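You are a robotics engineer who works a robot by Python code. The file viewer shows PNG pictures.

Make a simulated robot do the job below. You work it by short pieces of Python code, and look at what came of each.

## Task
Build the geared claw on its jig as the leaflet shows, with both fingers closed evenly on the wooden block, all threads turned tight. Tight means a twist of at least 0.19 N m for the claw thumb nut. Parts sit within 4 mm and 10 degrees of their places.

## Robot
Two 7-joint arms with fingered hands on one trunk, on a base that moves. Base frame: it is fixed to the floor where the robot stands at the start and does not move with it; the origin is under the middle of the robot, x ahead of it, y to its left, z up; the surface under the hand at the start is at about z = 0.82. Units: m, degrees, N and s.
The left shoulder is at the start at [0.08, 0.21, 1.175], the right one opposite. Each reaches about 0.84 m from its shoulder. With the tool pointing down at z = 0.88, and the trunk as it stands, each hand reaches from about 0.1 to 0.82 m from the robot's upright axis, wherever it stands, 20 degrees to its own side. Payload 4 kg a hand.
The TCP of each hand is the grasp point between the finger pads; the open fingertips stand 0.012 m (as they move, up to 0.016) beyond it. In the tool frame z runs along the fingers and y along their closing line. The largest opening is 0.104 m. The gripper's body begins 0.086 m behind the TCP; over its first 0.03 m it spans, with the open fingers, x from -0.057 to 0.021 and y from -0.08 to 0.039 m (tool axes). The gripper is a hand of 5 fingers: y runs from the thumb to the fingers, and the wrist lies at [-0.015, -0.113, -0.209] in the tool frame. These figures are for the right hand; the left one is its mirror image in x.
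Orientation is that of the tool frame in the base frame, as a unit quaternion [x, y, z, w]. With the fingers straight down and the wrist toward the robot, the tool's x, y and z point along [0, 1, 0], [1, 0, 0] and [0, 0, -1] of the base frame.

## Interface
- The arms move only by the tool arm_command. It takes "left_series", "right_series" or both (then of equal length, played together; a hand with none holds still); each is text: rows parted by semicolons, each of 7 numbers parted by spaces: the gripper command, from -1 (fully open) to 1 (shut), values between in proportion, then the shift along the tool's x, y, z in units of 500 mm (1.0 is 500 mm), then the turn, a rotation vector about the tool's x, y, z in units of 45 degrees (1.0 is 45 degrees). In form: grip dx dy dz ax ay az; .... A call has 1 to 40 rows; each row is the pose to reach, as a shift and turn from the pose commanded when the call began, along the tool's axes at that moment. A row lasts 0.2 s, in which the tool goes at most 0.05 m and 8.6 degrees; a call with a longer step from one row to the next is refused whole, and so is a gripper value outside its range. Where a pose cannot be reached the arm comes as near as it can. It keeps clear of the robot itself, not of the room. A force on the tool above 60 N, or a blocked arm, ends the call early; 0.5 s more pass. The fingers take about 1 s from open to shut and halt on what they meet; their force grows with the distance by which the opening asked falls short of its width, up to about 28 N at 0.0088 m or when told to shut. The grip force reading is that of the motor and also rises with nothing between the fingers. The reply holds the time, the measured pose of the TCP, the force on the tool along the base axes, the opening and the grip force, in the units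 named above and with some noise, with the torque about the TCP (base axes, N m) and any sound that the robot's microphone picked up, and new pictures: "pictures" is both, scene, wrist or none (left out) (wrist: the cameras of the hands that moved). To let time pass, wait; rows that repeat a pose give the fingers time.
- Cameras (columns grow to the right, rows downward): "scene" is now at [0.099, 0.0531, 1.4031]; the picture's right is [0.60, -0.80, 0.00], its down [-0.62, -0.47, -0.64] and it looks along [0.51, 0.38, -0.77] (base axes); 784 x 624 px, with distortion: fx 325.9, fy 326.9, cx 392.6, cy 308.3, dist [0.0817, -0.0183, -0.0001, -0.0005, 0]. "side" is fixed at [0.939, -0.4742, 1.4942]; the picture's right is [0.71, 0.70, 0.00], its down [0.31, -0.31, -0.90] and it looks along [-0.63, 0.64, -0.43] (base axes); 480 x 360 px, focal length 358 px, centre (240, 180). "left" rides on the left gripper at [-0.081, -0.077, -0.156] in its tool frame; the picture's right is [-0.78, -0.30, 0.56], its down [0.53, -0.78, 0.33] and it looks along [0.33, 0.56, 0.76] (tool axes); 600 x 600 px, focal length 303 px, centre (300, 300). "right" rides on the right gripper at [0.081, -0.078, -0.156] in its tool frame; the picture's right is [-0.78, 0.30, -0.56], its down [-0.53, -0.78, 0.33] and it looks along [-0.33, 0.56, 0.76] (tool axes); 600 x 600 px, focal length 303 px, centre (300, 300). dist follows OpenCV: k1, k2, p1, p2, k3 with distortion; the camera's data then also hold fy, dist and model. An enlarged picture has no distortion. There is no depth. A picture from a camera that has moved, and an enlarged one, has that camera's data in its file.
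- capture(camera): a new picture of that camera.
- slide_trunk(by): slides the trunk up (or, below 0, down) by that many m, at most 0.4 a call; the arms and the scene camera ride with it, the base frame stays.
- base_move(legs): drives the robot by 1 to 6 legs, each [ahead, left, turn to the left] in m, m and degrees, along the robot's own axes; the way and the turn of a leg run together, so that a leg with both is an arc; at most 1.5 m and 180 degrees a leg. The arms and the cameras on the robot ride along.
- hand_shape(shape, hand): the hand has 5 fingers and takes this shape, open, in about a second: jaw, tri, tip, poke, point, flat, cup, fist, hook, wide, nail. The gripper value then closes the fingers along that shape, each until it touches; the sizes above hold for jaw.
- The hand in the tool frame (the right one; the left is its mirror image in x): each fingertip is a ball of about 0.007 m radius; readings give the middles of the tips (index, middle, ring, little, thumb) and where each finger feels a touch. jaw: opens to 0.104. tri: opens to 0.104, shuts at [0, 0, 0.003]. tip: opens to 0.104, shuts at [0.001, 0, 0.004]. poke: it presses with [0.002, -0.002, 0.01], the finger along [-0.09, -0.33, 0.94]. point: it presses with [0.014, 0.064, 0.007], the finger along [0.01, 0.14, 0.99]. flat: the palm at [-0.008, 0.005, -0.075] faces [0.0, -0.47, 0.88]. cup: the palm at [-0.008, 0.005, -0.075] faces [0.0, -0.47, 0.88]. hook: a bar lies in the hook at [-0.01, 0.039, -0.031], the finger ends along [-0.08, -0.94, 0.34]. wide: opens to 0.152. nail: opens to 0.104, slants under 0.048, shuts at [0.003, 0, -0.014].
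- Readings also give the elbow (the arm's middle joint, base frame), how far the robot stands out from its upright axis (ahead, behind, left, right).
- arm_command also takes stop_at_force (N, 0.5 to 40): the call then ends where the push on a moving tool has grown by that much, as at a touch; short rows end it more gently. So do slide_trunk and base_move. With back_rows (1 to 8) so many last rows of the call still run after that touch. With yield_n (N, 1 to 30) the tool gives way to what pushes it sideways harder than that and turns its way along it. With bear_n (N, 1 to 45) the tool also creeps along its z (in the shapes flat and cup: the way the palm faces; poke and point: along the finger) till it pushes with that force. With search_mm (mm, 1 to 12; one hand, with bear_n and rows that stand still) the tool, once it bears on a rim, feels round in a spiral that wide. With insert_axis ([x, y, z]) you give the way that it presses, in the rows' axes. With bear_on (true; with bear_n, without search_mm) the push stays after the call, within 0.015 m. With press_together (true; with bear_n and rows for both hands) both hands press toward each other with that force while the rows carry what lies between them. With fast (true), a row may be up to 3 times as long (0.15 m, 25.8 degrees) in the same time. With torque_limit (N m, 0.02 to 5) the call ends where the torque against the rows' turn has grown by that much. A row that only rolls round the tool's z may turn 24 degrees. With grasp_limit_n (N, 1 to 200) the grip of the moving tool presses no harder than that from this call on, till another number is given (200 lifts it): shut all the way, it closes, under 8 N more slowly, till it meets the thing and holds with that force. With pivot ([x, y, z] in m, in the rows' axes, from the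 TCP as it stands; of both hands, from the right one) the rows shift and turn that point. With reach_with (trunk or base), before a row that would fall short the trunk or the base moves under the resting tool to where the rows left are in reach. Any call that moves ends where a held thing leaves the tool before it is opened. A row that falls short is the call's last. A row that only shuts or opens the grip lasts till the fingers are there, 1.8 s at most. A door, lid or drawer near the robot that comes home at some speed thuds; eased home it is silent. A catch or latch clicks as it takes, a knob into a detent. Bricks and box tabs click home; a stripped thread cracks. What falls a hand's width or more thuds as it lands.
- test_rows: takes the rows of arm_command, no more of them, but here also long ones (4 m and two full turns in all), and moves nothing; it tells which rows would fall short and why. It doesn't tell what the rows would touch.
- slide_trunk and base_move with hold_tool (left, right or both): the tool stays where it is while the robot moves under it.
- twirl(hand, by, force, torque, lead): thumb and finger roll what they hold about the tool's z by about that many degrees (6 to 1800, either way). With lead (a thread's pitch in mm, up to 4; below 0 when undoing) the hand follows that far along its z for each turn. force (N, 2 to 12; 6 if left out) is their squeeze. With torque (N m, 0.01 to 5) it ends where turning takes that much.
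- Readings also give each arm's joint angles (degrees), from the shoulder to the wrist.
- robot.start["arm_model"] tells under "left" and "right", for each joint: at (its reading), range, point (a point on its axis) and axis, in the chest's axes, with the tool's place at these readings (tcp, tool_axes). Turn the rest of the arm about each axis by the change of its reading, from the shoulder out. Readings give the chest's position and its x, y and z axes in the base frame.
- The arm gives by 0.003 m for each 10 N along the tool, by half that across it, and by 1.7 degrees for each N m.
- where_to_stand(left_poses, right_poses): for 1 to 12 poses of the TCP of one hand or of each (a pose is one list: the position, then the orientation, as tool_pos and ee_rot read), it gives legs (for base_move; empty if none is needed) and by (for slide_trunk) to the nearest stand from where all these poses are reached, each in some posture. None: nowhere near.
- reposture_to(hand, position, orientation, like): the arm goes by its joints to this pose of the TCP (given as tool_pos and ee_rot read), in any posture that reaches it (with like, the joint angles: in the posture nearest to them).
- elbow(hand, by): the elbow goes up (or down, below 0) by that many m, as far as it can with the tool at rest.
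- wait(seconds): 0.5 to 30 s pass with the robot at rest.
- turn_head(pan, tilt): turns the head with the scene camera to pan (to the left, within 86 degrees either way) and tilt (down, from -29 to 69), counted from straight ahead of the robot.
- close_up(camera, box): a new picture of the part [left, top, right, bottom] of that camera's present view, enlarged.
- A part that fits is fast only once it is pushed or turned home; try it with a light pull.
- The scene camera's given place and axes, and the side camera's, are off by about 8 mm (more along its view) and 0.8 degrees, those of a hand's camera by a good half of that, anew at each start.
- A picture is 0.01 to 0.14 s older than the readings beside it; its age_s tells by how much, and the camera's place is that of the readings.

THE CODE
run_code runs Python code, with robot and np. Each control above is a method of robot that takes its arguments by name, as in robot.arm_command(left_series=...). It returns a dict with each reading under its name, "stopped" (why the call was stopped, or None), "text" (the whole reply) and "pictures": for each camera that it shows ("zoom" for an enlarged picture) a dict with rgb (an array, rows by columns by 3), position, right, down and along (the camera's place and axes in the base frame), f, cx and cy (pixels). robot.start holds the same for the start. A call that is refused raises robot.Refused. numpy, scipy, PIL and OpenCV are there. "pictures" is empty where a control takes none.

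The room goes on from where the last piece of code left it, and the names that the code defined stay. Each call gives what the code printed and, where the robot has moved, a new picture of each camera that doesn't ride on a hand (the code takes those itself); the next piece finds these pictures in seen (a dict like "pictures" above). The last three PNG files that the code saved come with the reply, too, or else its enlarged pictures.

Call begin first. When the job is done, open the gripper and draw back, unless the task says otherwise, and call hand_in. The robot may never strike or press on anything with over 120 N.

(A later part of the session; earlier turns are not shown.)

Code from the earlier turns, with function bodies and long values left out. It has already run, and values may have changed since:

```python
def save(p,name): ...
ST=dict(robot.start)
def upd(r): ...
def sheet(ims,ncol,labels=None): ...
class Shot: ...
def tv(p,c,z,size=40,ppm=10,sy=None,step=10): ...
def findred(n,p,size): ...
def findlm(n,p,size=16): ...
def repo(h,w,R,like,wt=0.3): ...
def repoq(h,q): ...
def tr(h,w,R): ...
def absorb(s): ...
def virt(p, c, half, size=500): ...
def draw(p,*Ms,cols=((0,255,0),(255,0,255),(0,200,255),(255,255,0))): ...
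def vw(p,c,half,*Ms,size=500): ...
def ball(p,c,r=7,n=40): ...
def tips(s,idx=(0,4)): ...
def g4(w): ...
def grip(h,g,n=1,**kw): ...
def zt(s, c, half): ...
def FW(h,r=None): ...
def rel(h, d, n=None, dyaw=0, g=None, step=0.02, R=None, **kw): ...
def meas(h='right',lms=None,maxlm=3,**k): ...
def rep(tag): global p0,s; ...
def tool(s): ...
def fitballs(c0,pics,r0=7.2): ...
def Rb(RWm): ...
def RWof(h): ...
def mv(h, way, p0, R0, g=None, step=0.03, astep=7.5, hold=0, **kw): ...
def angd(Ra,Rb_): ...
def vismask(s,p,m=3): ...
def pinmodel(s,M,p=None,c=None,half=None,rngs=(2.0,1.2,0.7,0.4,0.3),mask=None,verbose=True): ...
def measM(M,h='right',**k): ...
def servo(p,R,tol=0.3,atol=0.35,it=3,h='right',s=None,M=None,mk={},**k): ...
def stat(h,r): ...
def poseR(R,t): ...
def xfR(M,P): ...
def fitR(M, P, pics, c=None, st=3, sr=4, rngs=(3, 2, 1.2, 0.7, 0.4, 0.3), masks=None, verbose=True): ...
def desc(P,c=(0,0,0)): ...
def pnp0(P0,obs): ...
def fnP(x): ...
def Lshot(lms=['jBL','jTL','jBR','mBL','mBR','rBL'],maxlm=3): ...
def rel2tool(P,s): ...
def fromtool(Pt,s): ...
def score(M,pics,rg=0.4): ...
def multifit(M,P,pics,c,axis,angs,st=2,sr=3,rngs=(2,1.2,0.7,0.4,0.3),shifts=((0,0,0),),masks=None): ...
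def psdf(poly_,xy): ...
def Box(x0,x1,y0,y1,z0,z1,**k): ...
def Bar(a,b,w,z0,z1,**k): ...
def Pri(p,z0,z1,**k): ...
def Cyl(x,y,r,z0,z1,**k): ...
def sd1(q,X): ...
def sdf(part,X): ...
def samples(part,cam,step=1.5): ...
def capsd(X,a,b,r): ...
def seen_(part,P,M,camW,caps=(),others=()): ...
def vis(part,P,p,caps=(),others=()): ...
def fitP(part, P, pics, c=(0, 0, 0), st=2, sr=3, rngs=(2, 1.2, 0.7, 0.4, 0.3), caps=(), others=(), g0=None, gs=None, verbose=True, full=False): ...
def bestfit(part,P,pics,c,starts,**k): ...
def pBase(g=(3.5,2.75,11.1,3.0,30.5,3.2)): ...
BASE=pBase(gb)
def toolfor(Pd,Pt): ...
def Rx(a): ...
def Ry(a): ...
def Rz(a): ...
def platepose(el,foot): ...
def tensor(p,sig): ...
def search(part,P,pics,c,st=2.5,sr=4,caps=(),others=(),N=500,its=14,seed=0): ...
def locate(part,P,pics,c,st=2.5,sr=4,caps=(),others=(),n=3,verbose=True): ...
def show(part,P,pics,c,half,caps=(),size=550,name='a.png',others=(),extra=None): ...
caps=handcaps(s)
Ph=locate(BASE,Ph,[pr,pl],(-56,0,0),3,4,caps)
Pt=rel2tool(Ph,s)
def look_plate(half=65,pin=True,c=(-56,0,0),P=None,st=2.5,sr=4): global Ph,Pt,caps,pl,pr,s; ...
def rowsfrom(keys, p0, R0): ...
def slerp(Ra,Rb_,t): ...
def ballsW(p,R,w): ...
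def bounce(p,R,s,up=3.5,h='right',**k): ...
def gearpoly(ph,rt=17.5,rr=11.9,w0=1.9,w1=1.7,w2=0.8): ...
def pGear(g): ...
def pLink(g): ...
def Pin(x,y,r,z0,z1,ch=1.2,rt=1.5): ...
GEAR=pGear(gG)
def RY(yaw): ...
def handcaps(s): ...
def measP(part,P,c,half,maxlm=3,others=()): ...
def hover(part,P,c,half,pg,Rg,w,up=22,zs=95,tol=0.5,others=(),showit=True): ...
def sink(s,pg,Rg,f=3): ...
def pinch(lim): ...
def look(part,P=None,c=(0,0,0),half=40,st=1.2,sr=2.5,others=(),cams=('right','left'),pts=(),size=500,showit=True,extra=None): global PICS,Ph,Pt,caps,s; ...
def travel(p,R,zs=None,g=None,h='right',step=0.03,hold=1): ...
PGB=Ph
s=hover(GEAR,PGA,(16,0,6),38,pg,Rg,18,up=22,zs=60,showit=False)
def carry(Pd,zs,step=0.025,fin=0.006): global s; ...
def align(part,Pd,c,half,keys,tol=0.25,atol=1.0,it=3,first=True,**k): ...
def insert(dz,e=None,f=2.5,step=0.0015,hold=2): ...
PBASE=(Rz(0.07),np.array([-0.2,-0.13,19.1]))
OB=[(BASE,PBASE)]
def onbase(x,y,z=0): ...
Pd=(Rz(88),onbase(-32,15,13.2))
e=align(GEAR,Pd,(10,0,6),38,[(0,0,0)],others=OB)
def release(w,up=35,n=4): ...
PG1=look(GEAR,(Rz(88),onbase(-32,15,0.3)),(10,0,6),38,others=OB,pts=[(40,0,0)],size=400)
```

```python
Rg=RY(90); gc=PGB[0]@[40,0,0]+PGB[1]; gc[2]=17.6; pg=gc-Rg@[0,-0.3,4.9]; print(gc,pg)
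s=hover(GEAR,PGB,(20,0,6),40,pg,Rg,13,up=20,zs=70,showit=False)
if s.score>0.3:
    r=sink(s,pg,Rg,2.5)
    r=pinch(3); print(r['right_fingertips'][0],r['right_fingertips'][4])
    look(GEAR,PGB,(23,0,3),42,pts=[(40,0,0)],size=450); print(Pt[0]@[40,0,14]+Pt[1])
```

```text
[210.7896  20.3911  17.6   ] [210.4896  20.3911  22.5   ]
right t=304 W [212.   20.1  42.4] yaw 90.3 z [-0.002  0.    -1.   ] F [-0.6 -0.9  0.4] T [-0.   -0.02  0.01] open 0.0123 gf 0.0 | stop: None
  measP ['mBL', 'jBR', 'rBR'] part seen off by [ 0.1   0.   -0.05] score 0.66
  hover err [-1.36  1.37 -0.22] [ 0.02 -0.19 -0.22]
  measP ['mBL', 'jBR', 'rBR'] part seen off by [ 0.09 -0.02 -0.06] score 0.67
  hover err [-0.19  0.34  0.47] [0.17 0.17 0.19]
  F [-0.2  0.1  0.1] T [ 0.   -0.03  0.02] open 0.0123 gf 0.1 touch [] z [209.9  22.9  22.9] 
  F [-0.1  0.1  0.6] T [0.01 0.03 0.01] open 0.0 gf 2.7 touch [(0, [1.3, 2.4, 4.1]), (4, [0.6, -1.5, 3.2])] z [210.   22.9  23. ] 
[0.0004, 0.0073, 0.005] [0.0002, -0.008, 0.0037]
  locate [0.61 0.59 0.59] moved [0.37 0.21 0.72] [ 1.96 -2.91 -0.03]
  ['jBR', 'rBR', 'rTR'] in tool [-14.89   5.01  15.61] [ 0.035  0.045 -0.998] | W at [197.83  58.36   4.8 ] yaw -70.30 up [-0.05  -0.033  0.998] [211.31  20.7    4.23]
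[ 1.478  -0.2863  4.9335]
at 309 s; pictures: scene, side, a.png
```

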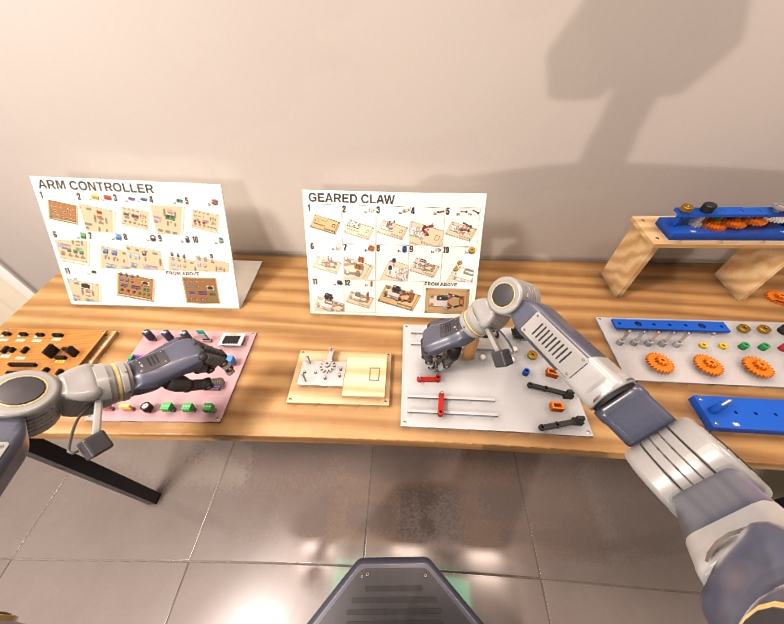

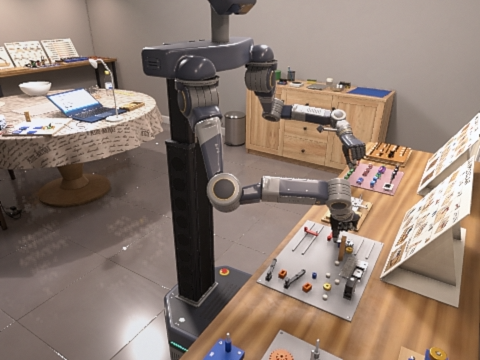

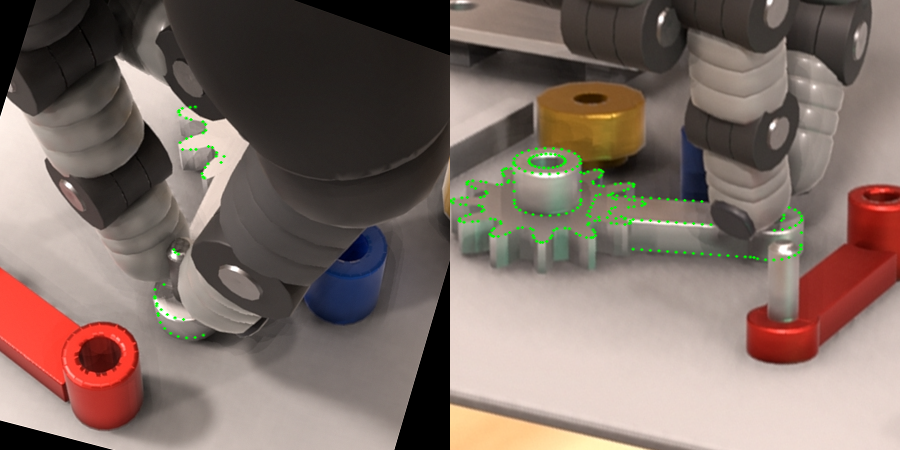

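```python
z=s.p[2]+0.3
r=mv('right',[(np.array([182,25,z]),RY(88)),(np.array([160,24,z]),RY(50))],s.p,s.Rt,step=0.005,astep=4,hold=1,stop_at_force=3); stat('right',r)
s=meas(); P=fromtool(Pt,s); Hs=Shot('scene',maxlm=2,verbose=False,near=(150,40,0)); L=Lshot()
p1=zt(s,(170,40,10),55); p2=zt(L,(170,40,10),55)
save(sheet([tv(p1,(170,40),9.5,110,4),vw(p2,(170,40,10),52,vis(GEAR,P,p2),size=440)],2),'a.png')
```

```text
F [ 0.2 -0.4 -0.5] T [ 0.01 -0.   -0.02] open 0.0 gf 3.4 touch [(0, [0.8, 2.0, 3.3]), (4, [1.7, -3.3, 2.9])] z [159.5  23.6  23.3]
at 313 s; pictures: scene, side, a.png
```

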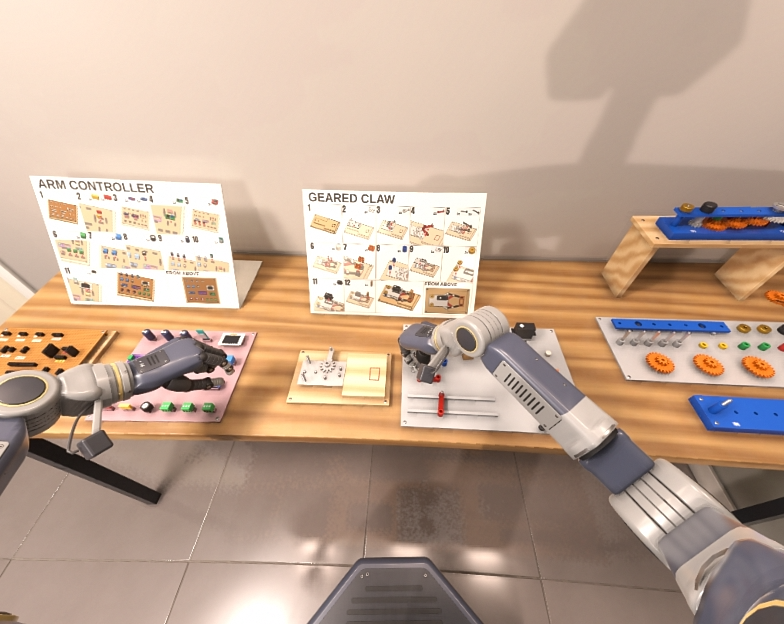

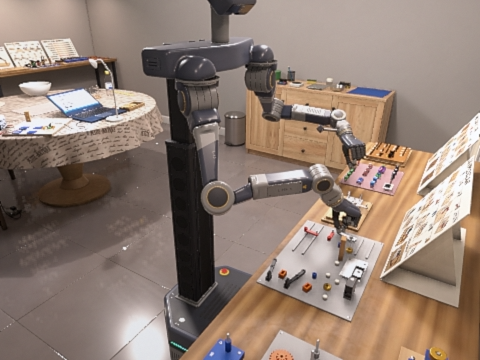

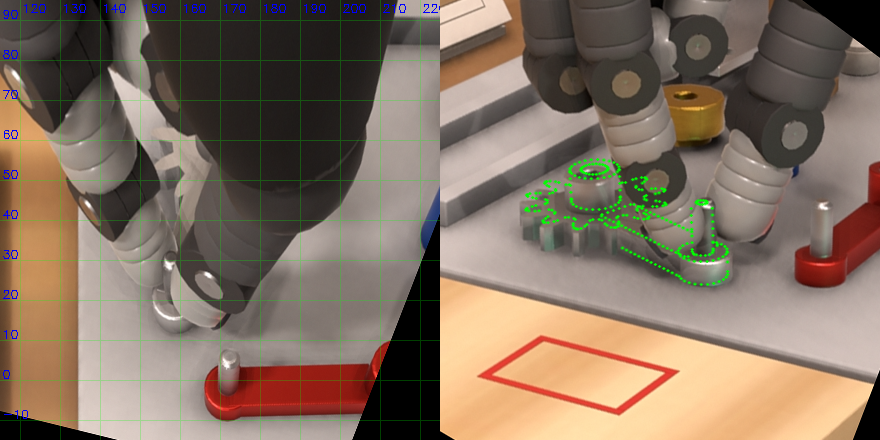

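```python
look(GEAR,None,(23,0,3),42,pts=[(40,0,0)],cams=('right','left','scene'),showit=False); print(Pt[0]@[40,0,14]+Pt[1])
r=grip('right',1,3,grasp_limit_n=6); stat('right',r)
r=rel('right',[0,0,8],n=3,hold=2); stat('right',r)
look(GEAR,None,(40,0,12),55,sr=6,pts=[(40,0,0)],cams=('right','left','scene'),size=400); print(Pt[0]@[40,0,14]+Pt[1])
```

```text
locate [0.39 0.39 0.36] moved [-1.19 -0.49 -0.8 ] [0.73 2.01 3.95]
  ['mBL', 'jBR', 'rBR'] in tool [-13.75   5.6   16.41] [ 0.024  0.008 -1.   ] | W at [169.88  59.46   4.04] yaw -106.10 up [-0.019 -0.014  1.   ] [158.79  21.03   3.29]
[ 2.0691 -1.1727  5.7399]
  F [ 0.2 -0.1  0.1] T [ 0.03 -0.01 -0.03] open 0.0 gf 6.0 touch [(0, [2.0, 1.8, 3.6]), (4, [0.9, -3.0, 3.4])] z [159.7  23.6  23.2] 
  F [-0.  0.  0.] T [0.02 0.01 0.03] open 0.0 gf 5.8 touch [(0, [2.1, 1.9, 4.2]), (4, [1.1, -3.1, 4.0])] z [159.7  22.6  32.6] 
  locate [0.44 0.44 0.22] moved [ 0.17 -0.27  0.58] [-4.89  2.22  1.  ]
  ['mBL', 'jBR', 'rBR'] in tool [ 2.12 -1.49  7.16] [-0.066  0.034 -0.997] | W at [169.67  58.4    9.7 ] yaw -104.95 up [0.019 0.071 0.997] [159.38  19.86  12.64]
[ 1.9893 -1.4249  5.1634]
at 315 s; pictures: scene, side, a.png
```

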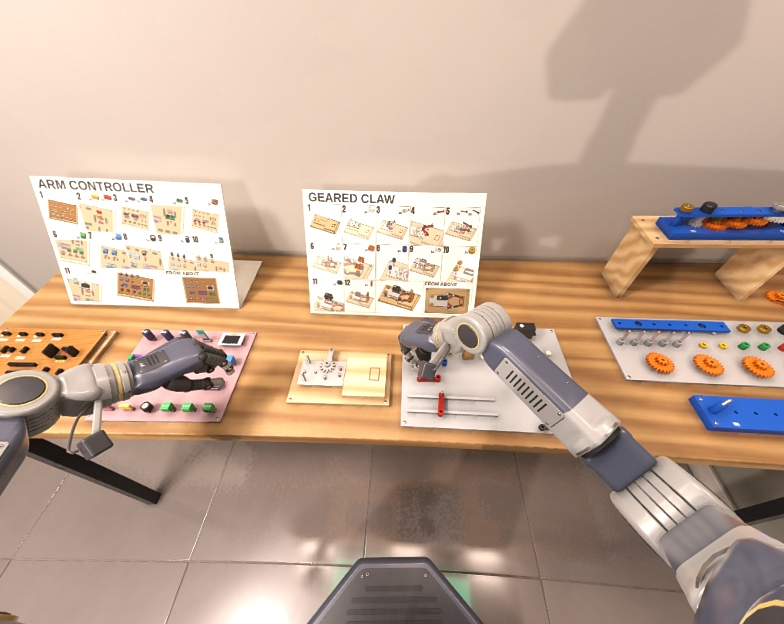

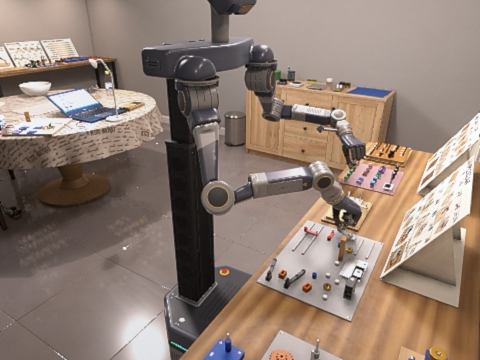

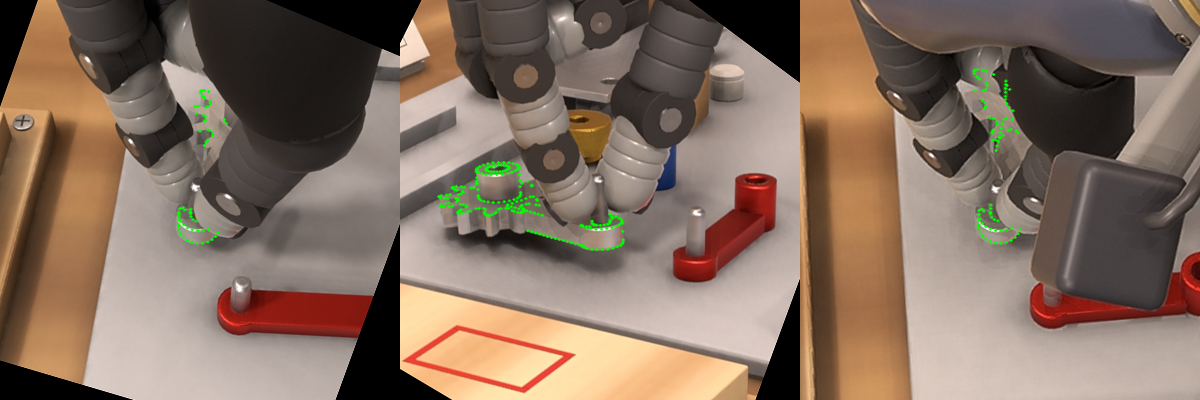

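```python
Pd=(Rz(-90),np.array([168,-41,13.]))
carry(Pd,48,step=0.012)
look(GEAR,None,(40,0,12),55,sr=5,pts=[(40,0,0)],cams=('right','left','scene'),showit=False)
p,R=toolfor((Rz(-90),np.array([168,-41,10.3])),Pt)
r=mv('right',[(p+[0,0,2],R),(p,R)],s.p,s.Rt,step=0.002,hold=2,stop_at_force=2); stat('right',r)
look(GEAR,None,(40,0,12),55,sr=4,pts=[(40,0,0)],cams=('right','left'),size=400)
```

```text
F [0.2 0.6 0.3] T [ 0.02 -0.    0.02] open 0.0 gf 3.0 touch [(0, [2.6, 2.8, 4.3]), (4, [1.3, -2.8, 3.9])] z [166.4 -78.7  46.1] 
  F [ 0.1  0.7 -0.1] T [-0.02 -0.05  0.03] open 0.0 gf 3.4 touch [(0, [2.0, 3.0, 4.3]), (4, [1.2, -2.0, 4.5])] z [168.4 -78.3  29.8] 
  locate [0.38 0.38 0.18] moved [-1.47 -0.21  0.1 ] [ -1.55   0.45 -10.73]
  ['mBL', 'jBR', 'jBL'] in tool [ 2.92 -0.24  7.04] [-0.094  0.035 -0.995] | W at [173.72 -43.01  11.02] yaw -100.63 up [0.006 0.027 1.   ] [166.34 -82.3   12.14]
  F [-0.   0.1  0.3] T [-0.02  0.03  0.02] open 0.0 gf 4.6 touch [(0, [0.5, 4.1, 5.6]), (4, [0.7, -2.6, 3.4])] z [168.5 -77.6  30.3] 
  locate [0.54 0.54 0.54] moved [-0.11  0.74 -0.08] [-0.11 -0.41 -0.33]
  ['mBL', 'jBL', 'jTL'] in tool [2.24 0.04 7.19] [-0.095  0.043 -0.995] | W at [168.3  -40.16  10.63] yaw -90.26 up [-0.     0.001  1.   ] [168.12 -80.16  10.67]
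at 321 s; pictures: scene, side, a.png
```

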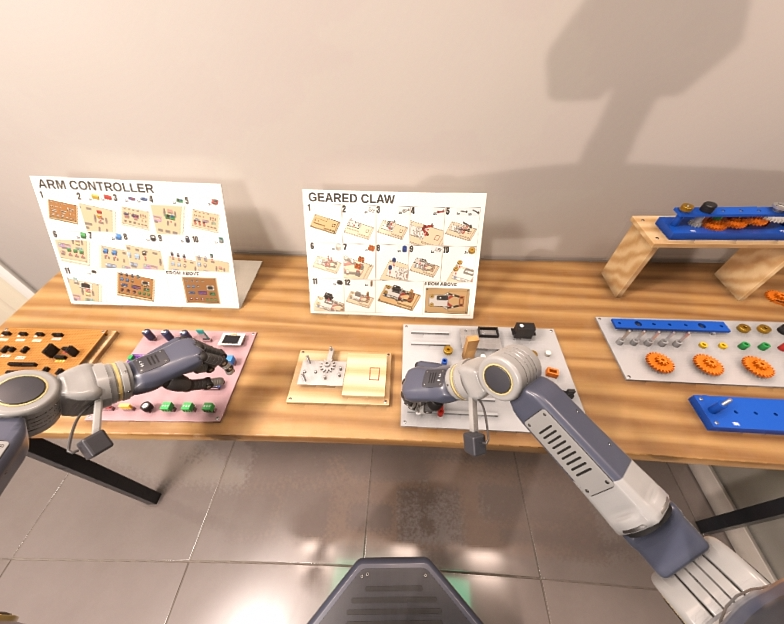

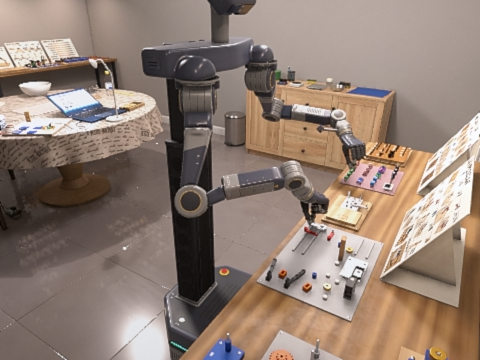

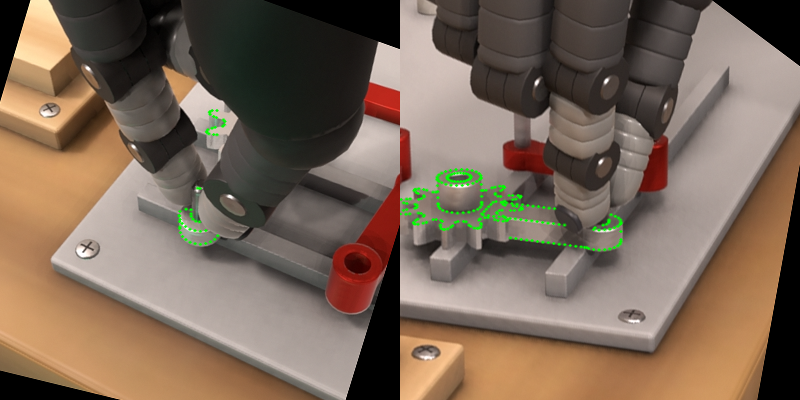

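```python
release(18,18)
PGB=look(GEAR,Ph,(20,0,6),42,pts=[(40,0,0)],showit=False)
arm=np.degrees(np.arctan2(PGB[0][1,0],PGB[0][0,0]))
Rg=RY(arm+180); gc=PGB[0]@[23.2,0,2.3]+PGB[1]; pg=gc-Rg@[0,0.3,4.9]; print(gc,pg)
s=hover(GEAR,PGB,(16,0,6),38,pg,Rg,18,up=24,zs=None,showit=False)
if s.score>0.3:
    r=sink(s,pg,Rg,2.5)
    r=pinch(8)
    r=rel('right',[0,0,8],n=2,hold=2); stat('right',r)
    look(GEAR,(PGB[0],PGB[1]+[0,0,8]),(23,0,3),42,sr=(4,2,2),pts=[(40,0,0)],cams=('right','left','scene'),size=400)
```

```text
F [0.1 0.  0.1] T [0.   0.02 0.02] open 0.0194 gf 0.1 touch [] z [168.5 -77.5  30.2] 
  locate [0.59 0.59 0.58] moved [ 1.17 -0.31 -0.03] [0.01 0.26 3.05]
  ['mBL', 'jBR', 'jBL'] in tool [-15.     2.65  32.69] [-0.094  0.037 -0.995] | W at [168.38 -40.49  10.6 ] yaw -87.20 up [0.005 0.001 1.   ] [170.33 -80.44  10.64]
[169.5184 -63.657   12.9223] [169.8181 -63.6423  17.8223]
right t=325 W [171.6 -61.4  42.8] yaw 92.9 z [ 0.001  0.006 -1.   ] F [-0.6  0.4  0.2] T [ 0.03  0.01 -0.02] open 0.0194 gf 0.1 | stop: None
  measP ['mBL', 'jBL'] part seen off by [-0.02 -0.1  -0.01] score 0.59
  hover err [-1.57 -0.65 -1.13] [-0.33 -0.13 -0.27]
  measP ['mBL', 'jBL'] part seen off by [-0.   -0.03  0.07] score 0.61
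  hover err [ 0.08 -0.12 -0.31] [0.13 0.02 0.27]
  F [-0.2  0.1  0.3] T [-0.05  0.01  0.03] open 0.0194 gf 0.1 touch [] z [169.6 -63.3  16.4] 
  F [ 0.2  0.2 -0.2] T [-0.03 -0.02 -0.01] open 0.0083 gf 8.2 touch [(0, [0.9, 4.5, 3.9]), (4, [-0.4, -5.7, 2.7])] z [169.6 -63.2  16.5] 
  F [ 0.1 -0.2 -0.1] T [ 0.02 -0.03  0.  ] open 0.0071 gf 8.3 touch [(0, [1.5, 5.1, 3.5]), (4, [0.4, -5.4, 2.5])] z [168.6 -63.4  25.9] 
  locate [0.48 0.48 0.46] moved [-0.32 -0.76  0.94] [-2.3  -1.45  2.37]
  ['mBL', 'jBL'] in tool [-0.05 -0.74  2.9 ] [-0.038  0.021 -0.999] | W at [167.2  -41.45  18.58] yaw -84.86 up [-0.022  0.041  0.999] [170.78 -81.25  20.28]
at 331 s; pictures: scene, side, a.png
```

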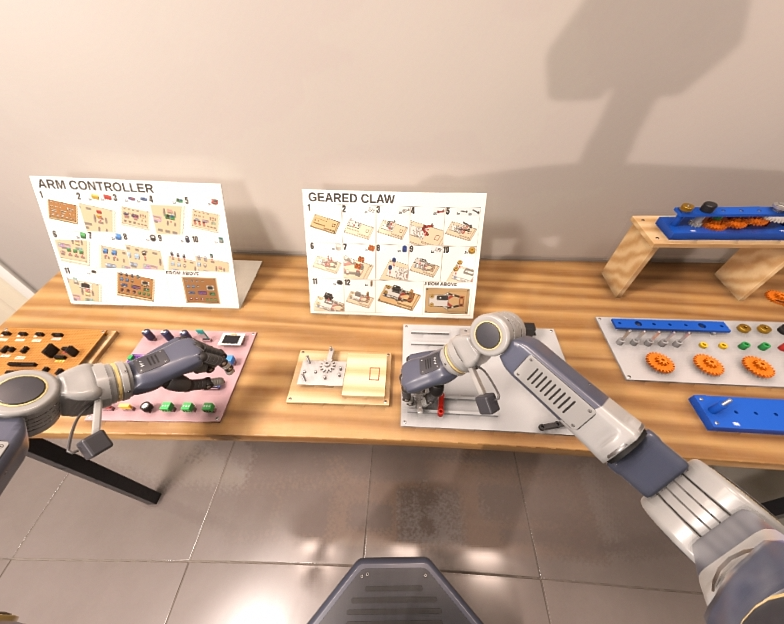

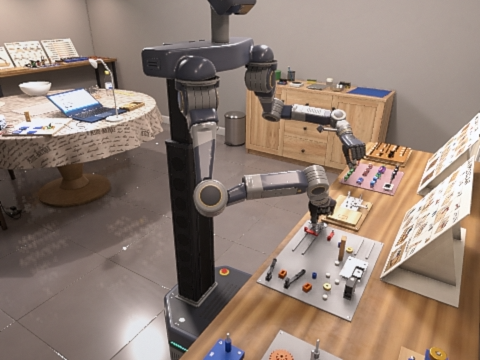

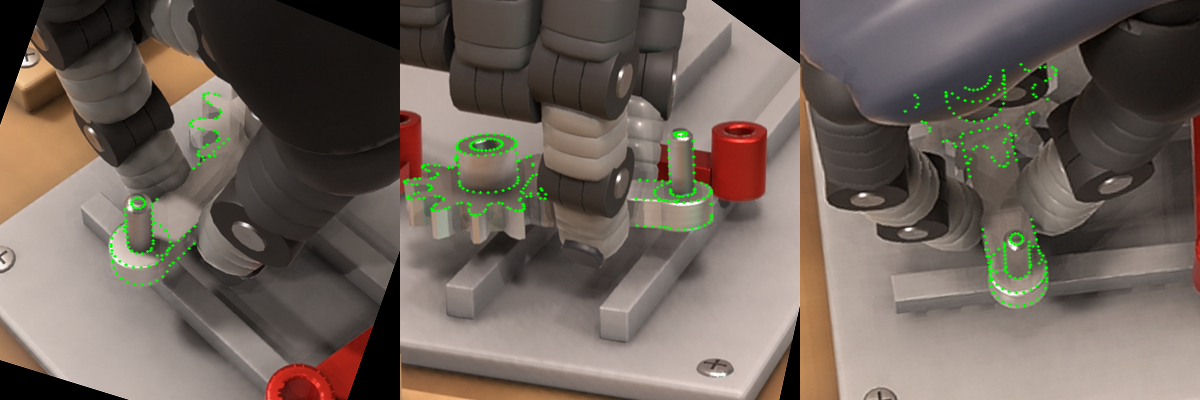

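```python
OB=[(BASE,PBASE),(GEAR,PG1)]
Pd=(Rz(-87.3),onbase(-32,-15,13.2))
carry(Pd,66)
e=align(GEAR,Pd,(16,0,6),42,[(0,0,0)],tol=0.45,it=2,others=OB,cams=('right','left','scene'),size=450)
```

```text
F [ 0.8 -0.1 -1.5] T [-0.03  0.05 -0.04] open 0.0047 gf 7.6 touch [(0, [1.3, 4.9, 4.1]), (4, [1.2, -4.6, 2.5])] z [-31.7 -37.8  65.3] 
  F [-0.3  0.4  0.6] T [-0.01  0.02  0.  ] open 0.0048 gf 7.7 touch [(0, [1.2, 4.9, 3.8]), (4, [2.1, -5.4, 2.9])] z [-32.1 -39.5  36.3] 
  locate [0.55 0.55 0.32] moved [ 0.11 -0.02 -0.89] [ 2.87 -1.1  -6.19]
  ['rBL', 'rTL', 'jBL'] in tool [-7.1  -0.49  1.07] [ 0.01   0.043 -0.999] | W at [-30.4  -16.39  30.49] yaw -93.15 up [-0.025 -0.046  0.999]
  align err [[1.78, -1.22, -1.81]] [-2.72  1.29  5.88]
  locate [0.53 0.53 0.53] moved [-0.22  0.3  -0.21] [-2.92 -0.81  1.24]
  ['rBL', 'rTL', 'jBL'] in tool [-7.42 -0.31  1.28] [-0.042  0.052 -0.998] | W at [-32.23 -14.86  32.59] yaw -86.14 up [-0.017  0.046  0.999]
  align err [[-0.05, 0.31, 0.29]] [ 2.64  0.95 -1.18]
  locate [0.52 0.52 0.36] moved [-0.57  0.48 -0.1 ] [0.08 0.67 6.3 ]
  ['rBL', 'rTL', 'jBL'] in tool [-7.95  0.21  1.43] [-0.04   0.041 -0.998] | W at [-35.21 -14.5   30.92] yaw -80.84 up [0.013 0.004 1.   ]
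  align err [[-3.03, 0.67, -1.38]] [ 0.18 -0.78 -6.45]
at 338 s; pictures: scene, side, a.png
```

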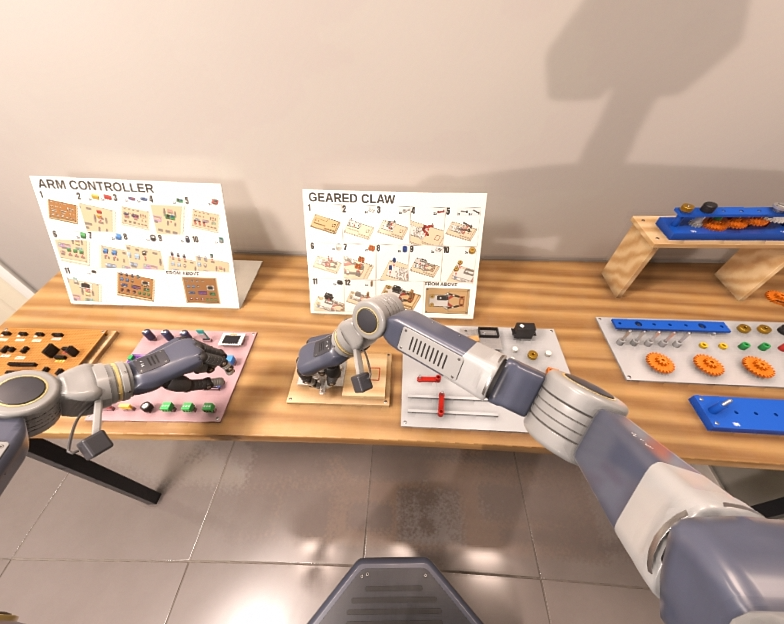

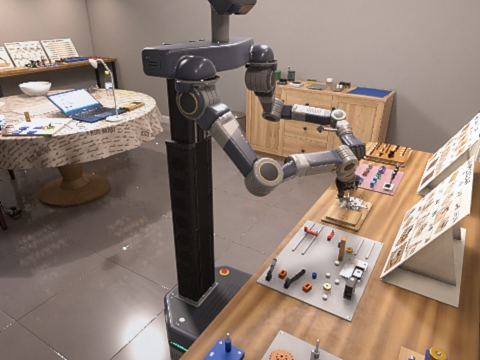

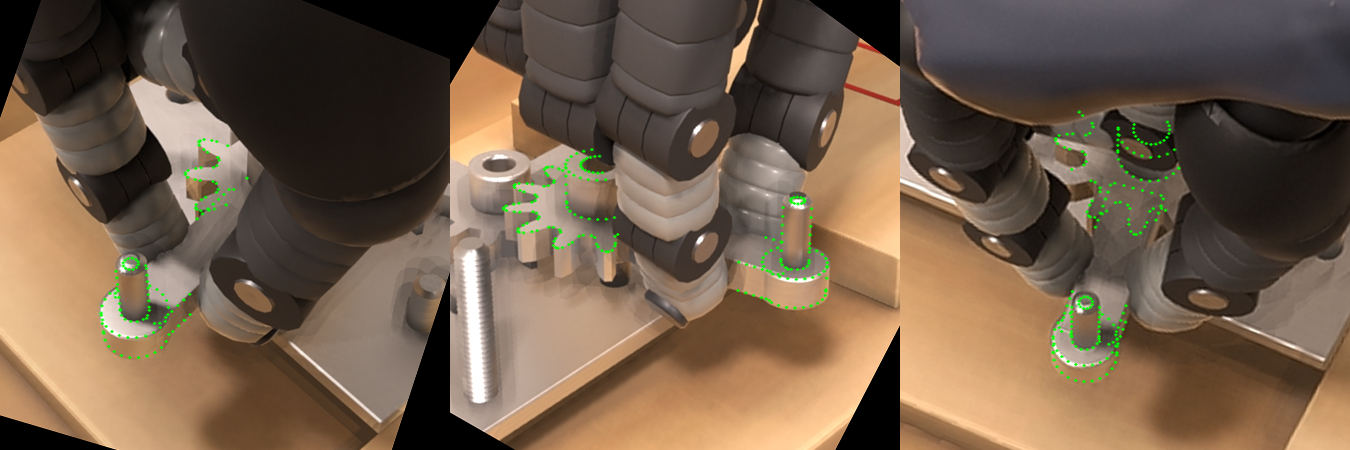

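```python
def inh(): return 'yaw in tool %.2f'%np.degrees(np.arctan2(Pt[0][1,0],Pt[0][0,0]))
r=rel('right',[0,0,3],n=3,hold=1); stat('right',r)
for k in range(4):
    look(GEAR,None,(23,0,3),45,sr=(2,2,4),others=OB,showit=False); print('  ',inh(),ST['right_fingertips'][0],ST['right_fingertips'][4],ST['right_grasp_force'])
    if k<3: r=grip('right',1,3) if k==1 else upd(robot.wait(seconds=0.8))
save(np.zeros((8,8,3),np.uint8),'a.png')
```

```text
F [-0.2  0.4 -0.4] T [ 0.01 -0.02 -0.01] open 0.0048 gf 7.8 touch [(0, [2.0, 4.9, 3.7]), (4, [1.3, -4.5, 3.4])] z [-30.1 -37.4  41.4] 
  locate [0.6  0.59 0.59] moved [ 0.05 -0.61  0.14] [-0.57 -0.76 -4.76]
  ['rBL', 'rTL', 'jBL'] in tool [-0.25 -0.37  3.97] [-0.051  0.052 -0.997] | W at [-32.7  -15.59  34.3 ] yaw -85.58 up [0.001 0.012 1.   ]
   yaw in tool 0.92 [0.0012, 0.0087, 0.0043] [0.0009, -0.011, 0.0032] 7.8
  locate [0.59 0.59 0.59] moved [ 0.01 -0.01  0.02] [-0.   -0.09 -0.01]
  ['rBL', 'rTL', 'jBL'] in tool [-0.24 -0.38  3.94] [-0.051  0.054 -0.997] | W at [-32.49 -15.07  34.5 ] yaw -85.61 up [-0.001  0.012  1.   ]
   yaw in tool 0.93 [0.0012, 0.0087, 0.0043] [0.0009, -0.011, 0.0032] 8.1
  locate [0.58 0.58 0.58] moved [ 0.07  0.46 -0.08] [0.14 0.29 2.54]
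  ['rBL', 'rTL', 'jBL'] in tool [-0.69 -0.5   4.04] [-0.048  0.05  -0.998] | W at [-33.46 -14.76  34.46] yaw -83.07 up [0.004 0.01  1.   ]
   yaw in tool -1.62 [0.0012, 0.0087, 0.0043] [0.0001, -0.0117, 0.0033] 8.2
  locate [0.6 0.6 0.6] moved [-0.   -0.02  0.03] [-0.05  0.01 -0.08]
  ['rBL', 'rTL', 'jBL'] in tool [-0.68 -0.5   4.01] [-0.049  0.05  -0.998] | W at [-33.43 -14.77  34.47] yaw -83.14 up [0.004 0.011 1.   ]
   yaw in tool -1.54 [0.0012, 0.0087, 0.0043] [0.0001, -0.0117, 0.0033] 7.8
at 342 s; pictures: scene, side, a.png
```

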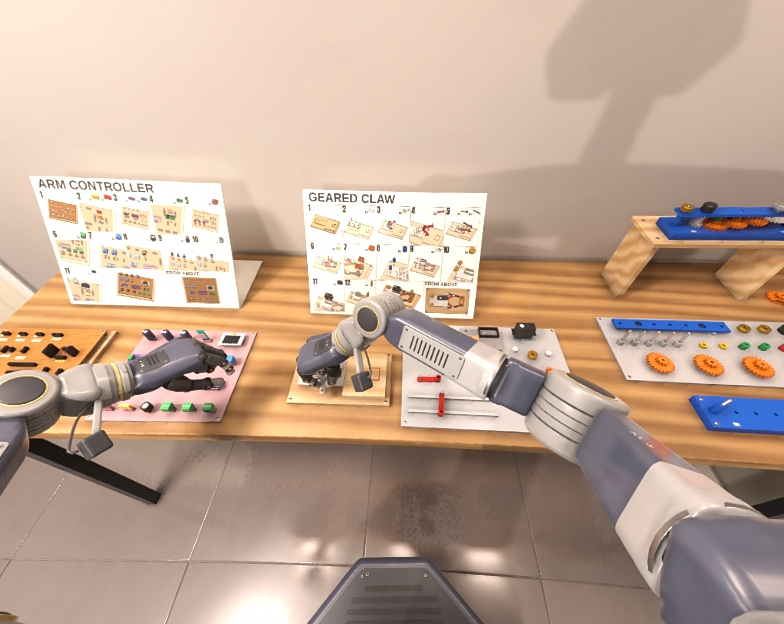

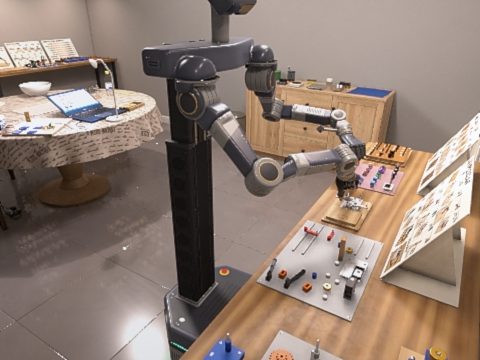

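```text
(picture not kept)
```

```python
def settle(t=0.6): return upd(robot.wait(seconds=t))
cg=np.array([23,0,3.]); Rm_=Rz(1.54)@Pt[0]; Ptm=(Rm_,Pt[0]@cg+Pt[1]-Rm_@cg); print(np.degrees(np.arctan2(Rm_[1,0],Rm_[0,0])))
p,R=toolfor((Rz(-87.3),onbase(-32,-15,14)),Ptm)
bounce(p,R,s,up=2.5); settle()
look(GEAR,None,(23,0,3),45,sr=(2,2,4),others=OB,showit=False); print('  ',inh(),'tool err',(s.p-p).round(2))
r=mv('right',[(p+[0,0,-6],R)],s.p,s.Rt,step=0.0015,hold=1,stop_at_force=2); stat('right',r); settle()
look(GEAR,None,(23,0,3),45,sr=(3,2,4),others=OB,size=450,pts=[(40,0,0)]); print('  ',inh())
```

```text
-0.003942232391205532
  locate [0.58 0.58 0.58] moved [-0.06 -0.28  0.2 ] [-0.14 -0.73 -1.32]
  ['rBL', 'rTL', 'jBL'] in tool [-0.41 -0.42  3.8 ] [-0.052  0.062 -0.997] | W at [-32.12 -16.32  33.16] yaw -86.99 up [-0.019 -0.002  1.   ]
   yaw in tool -0.22 tool err [ 0.17 -0.89 -0.17]
  F [-0.  -0.6  0.1] T [ 0.04 -0.03 -0.01] open 0.0056 gf 7.9 touch [(0, [0.6, 4.5, 3.6]), (4, [1.1, -4.8, 3.4])] z [-32.5 -37.1  33.8] 
  locate [0.57 0.57 0.36] moved [-0.01 -0.13  0.18] [ 5.31 -0.03 -0.21]
  ['rBL', 'rTL', 'jBL'] in tool [-0.29 -0.39  3.61] [ 0.04   0.067 -0.997] | W at [-32.51 -14.76  30.05] yaw -87.65 up [-0.011 -0.094  0.995] [-30.88 -54.55  26.31]
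   yaw in tool -0.29
at 345 s; pictures: scene, side, a.png
```

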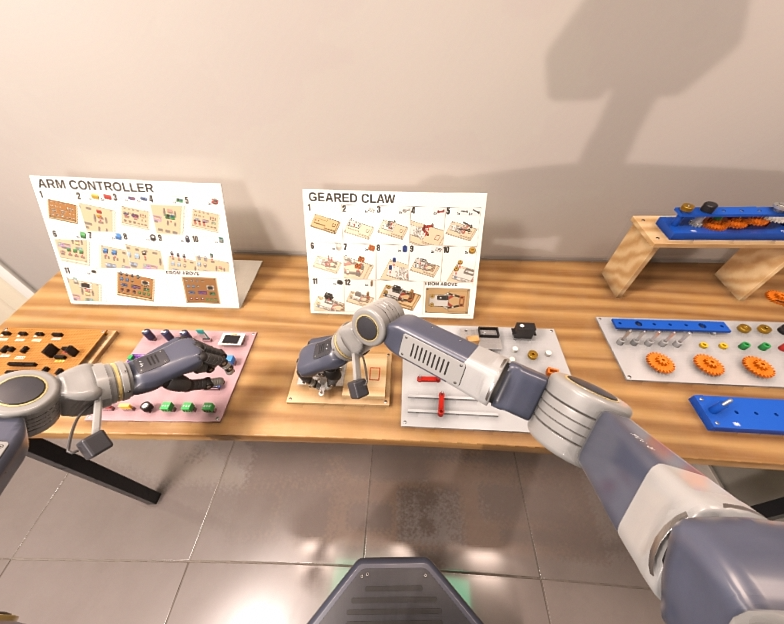

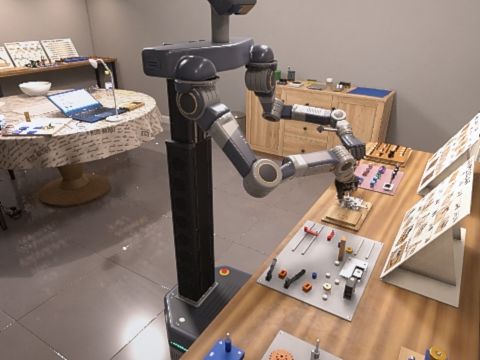

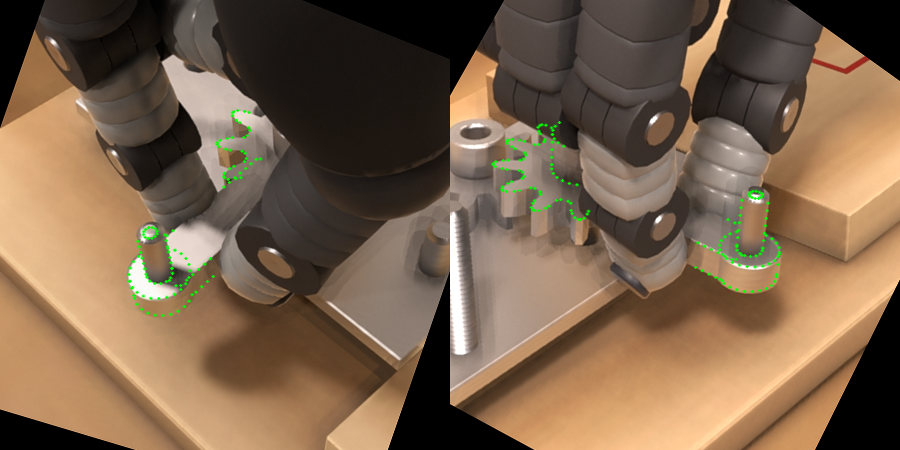

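```python
r=mv('right',[(s.p+[0.7,-0.8,0],s.Rt)],s.p,s.Rt,hold=2); stat('right',r); settle()
look(GEAR,None,(23,0,3),45,sr=(4,2,4),others=OB,size=450,pts=[(40,0,0)]); print('  ',inh(),s.p.round(2))
```

```text
F [-0.   0.1 -0.4] T [-0.03  0.01 -0.03] open 0.0056 gf 8.1 touch [(0, [0.8, 5.0, 3.9]), (4, [0.4, -6.0, 3.4])] z [-31.3 -38.5  34.5] 
  locate [0.58 0.56 0.43] moved [ 0.21  0.19 -0.28] [-5.04  0.26  0.26]
  ['rBL', 'rTL', 'jBL'] in tool [-0.45 -0.62  3.89] [-0.047  0.058 -0.997] | W at [-32.3  -15.71  26.93] yaw -87.42 up [-0.007 -0.006  1.   ] [-30.51 -55.67  26.7 ]
   yaw in tool -0.26 [-31.69 -39.38  33.68]
at 346 s; pictures: scene, side, a.png
```

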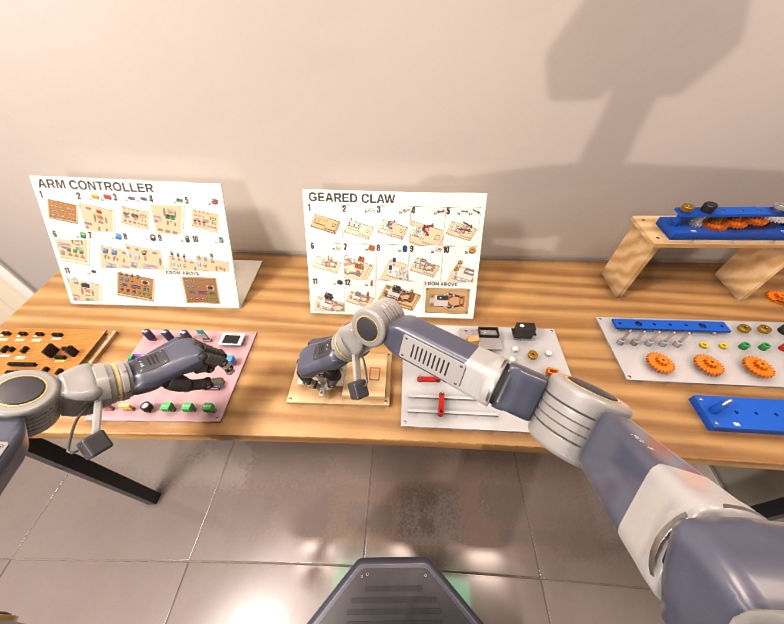

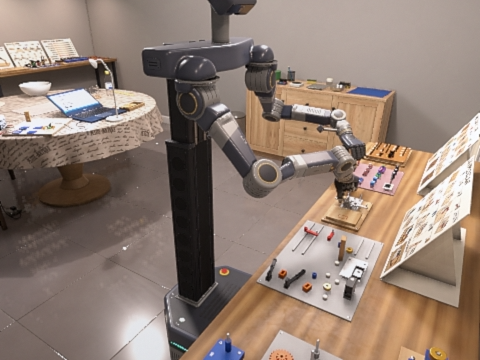

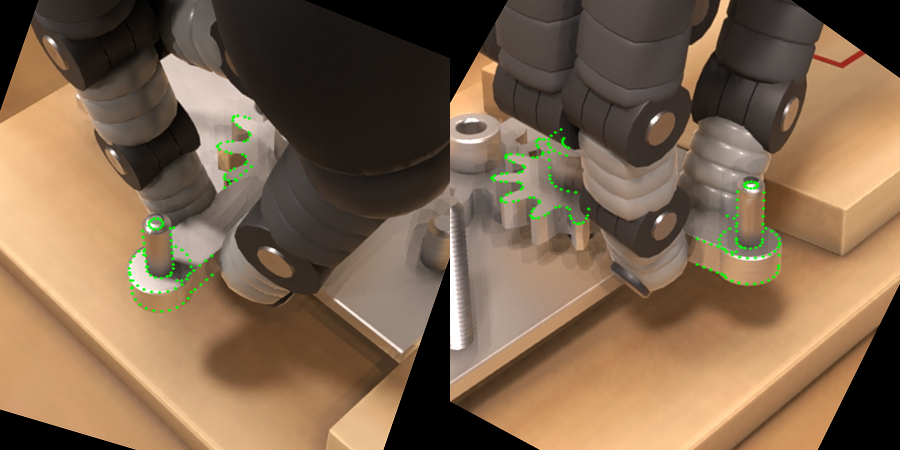

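```python
r=mv('right',[(s.p+[0,0.3,-7.2],s.Rt)],s.p,s.Rt,step=0.0012,hold=1,stop_at_force=2); stat('right',r); settle()
look(GEAR,None,(23,0,3),45,sr=(4,2,4),others=OB,size=450,pts=[(40,0,0)]); print('  ',inh(),s.p.round(2))
```

```text
F [-0.9  0.3 -0.2] T [-0.05  0.01 -0.02] open 0.0055 gf 7.8 touch [(0, [1.7, 4.5, 4.2]), (4, [1.5, -5.2, 3.0])] z [-31.7 -38.2  26. ] 
  locate [0.59 0.59 0.59] moved [0.   0.07 0.06] [-0.5  -0.19  0.51]
  ['rBL', 'rTL', 'jBL'] in tool [-0.53 -0.63  3.83] [-0.056  0.061 -0.997] | W at [-32.47 -15.28  19.94] yaw -86.88 up [-0.009  0.002  1.   ] [-30.3  -55.22  20.04]
   yaw in tool -0.75 [-31.65 -38.99  26.82]
at 349 s; pictures: scene, side, a.png
```

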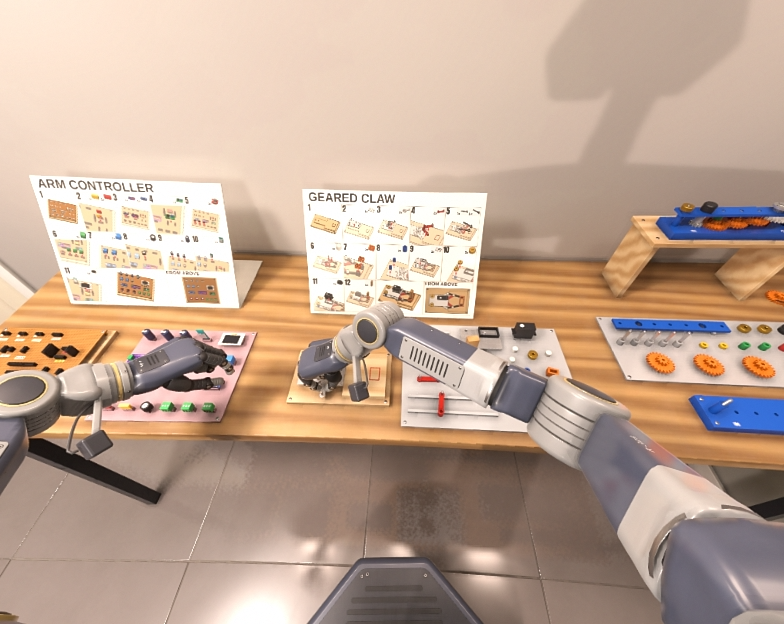

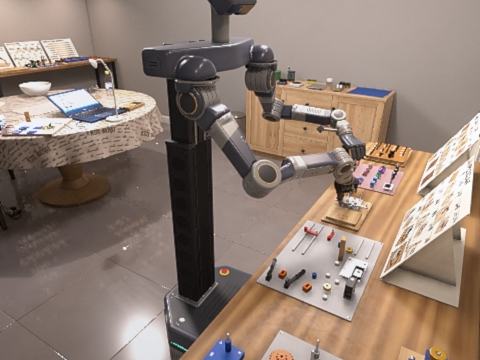

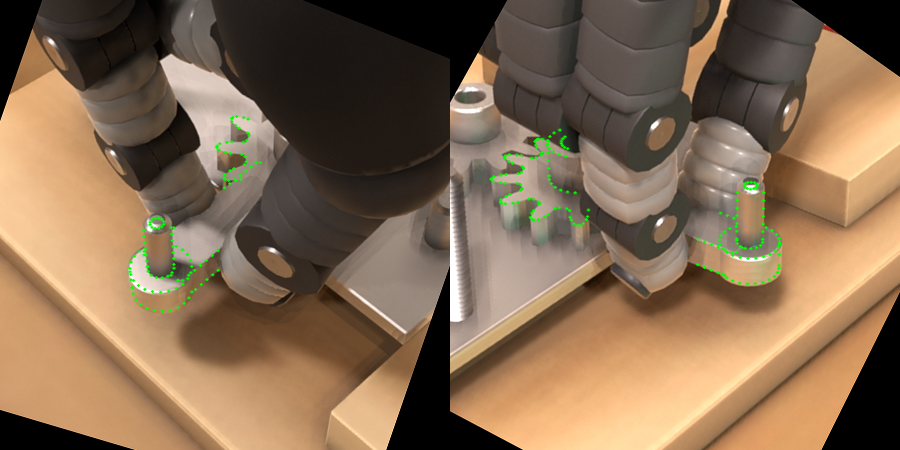

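```python
release(18,50)
travel([30,-5,80],RY(20),g=g4(2)); settle()
def survey(items,c,half,cams=('right','left'),others=(),st=1,sr=(1.5,1.5,3),size=550,showit=True):
    global s,PICS,caps
    s=meas(); caps=handcaps(s); PICS=[]
    for cam in cams:
        S_=s if cam=='right' else Lshot() if cam=='left' else Shot('scene',maxlm=3,verbose=False,near=c)
        PICS.append(zt(S_,c,half))
    out=[]
    for k,(pa,P,cc) in enumerate(items):
        ot=list(others)+[(a,b) for j,(a,b,_) in enumerate(items) if j!=k]
        Q=locate(pa,P,PICS,cc,st,sr,caps,ot); print('   ',desc(Q)); out.append(Q)
    if showit:
        al=list(others)+[(it[0],Q) for it,Q in zip(items,out)]
        save(sheet([vw(p,c,half-3,np.vstack([vis(it[0],Q,p,caps,[a for a in al if a[1] is not Q]) for it,Q in zip(items,out)]),size=size) for p in PICS],len(PICS)),'a.png')
    return out
PG1,PG2=survey([(GEAR,PG1,(0,0,6)),(GEAR,(Rz(-87),onbase(-32,-15,0.4)),(0,0,6))],(-32,0,25),66,others=[(BASE,PBASE)])
```

```text
F [-0.1  0.1 -0.2] T [ 0.02 -0.01  0.02] open 0.016 gf 0.0 touch [] z [-31.5 -38.3  26.1] 
right t=355 W [28.9 -5.2 80.8] yaw 20.0 z [ 0.002 -0.007 -1.   ] F [-0.4 -0.   0.7] T [ 0.05 -0.02  0.02] open 0.0 gf 8.0 | stop: None
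  locate [0.64 0.64 0.64] moved [-0.04 -0.01  0.  ] [ 0.14  0.02 -0.07]
    at [-31.96  14.45  19.59] yaw 87.30 up [0.    0.001 1.   ]
  locate [0.65 0.65 0.65] moved [ 0.17 -0.13  0.07] [ 0.41 -0.08 -1.09]
    at [-32.01 -15.25  19.57] yaw -88.09 up [-0.001 -0.007  1.   ]
at 356 s; pictures: scene, side, a.png
```

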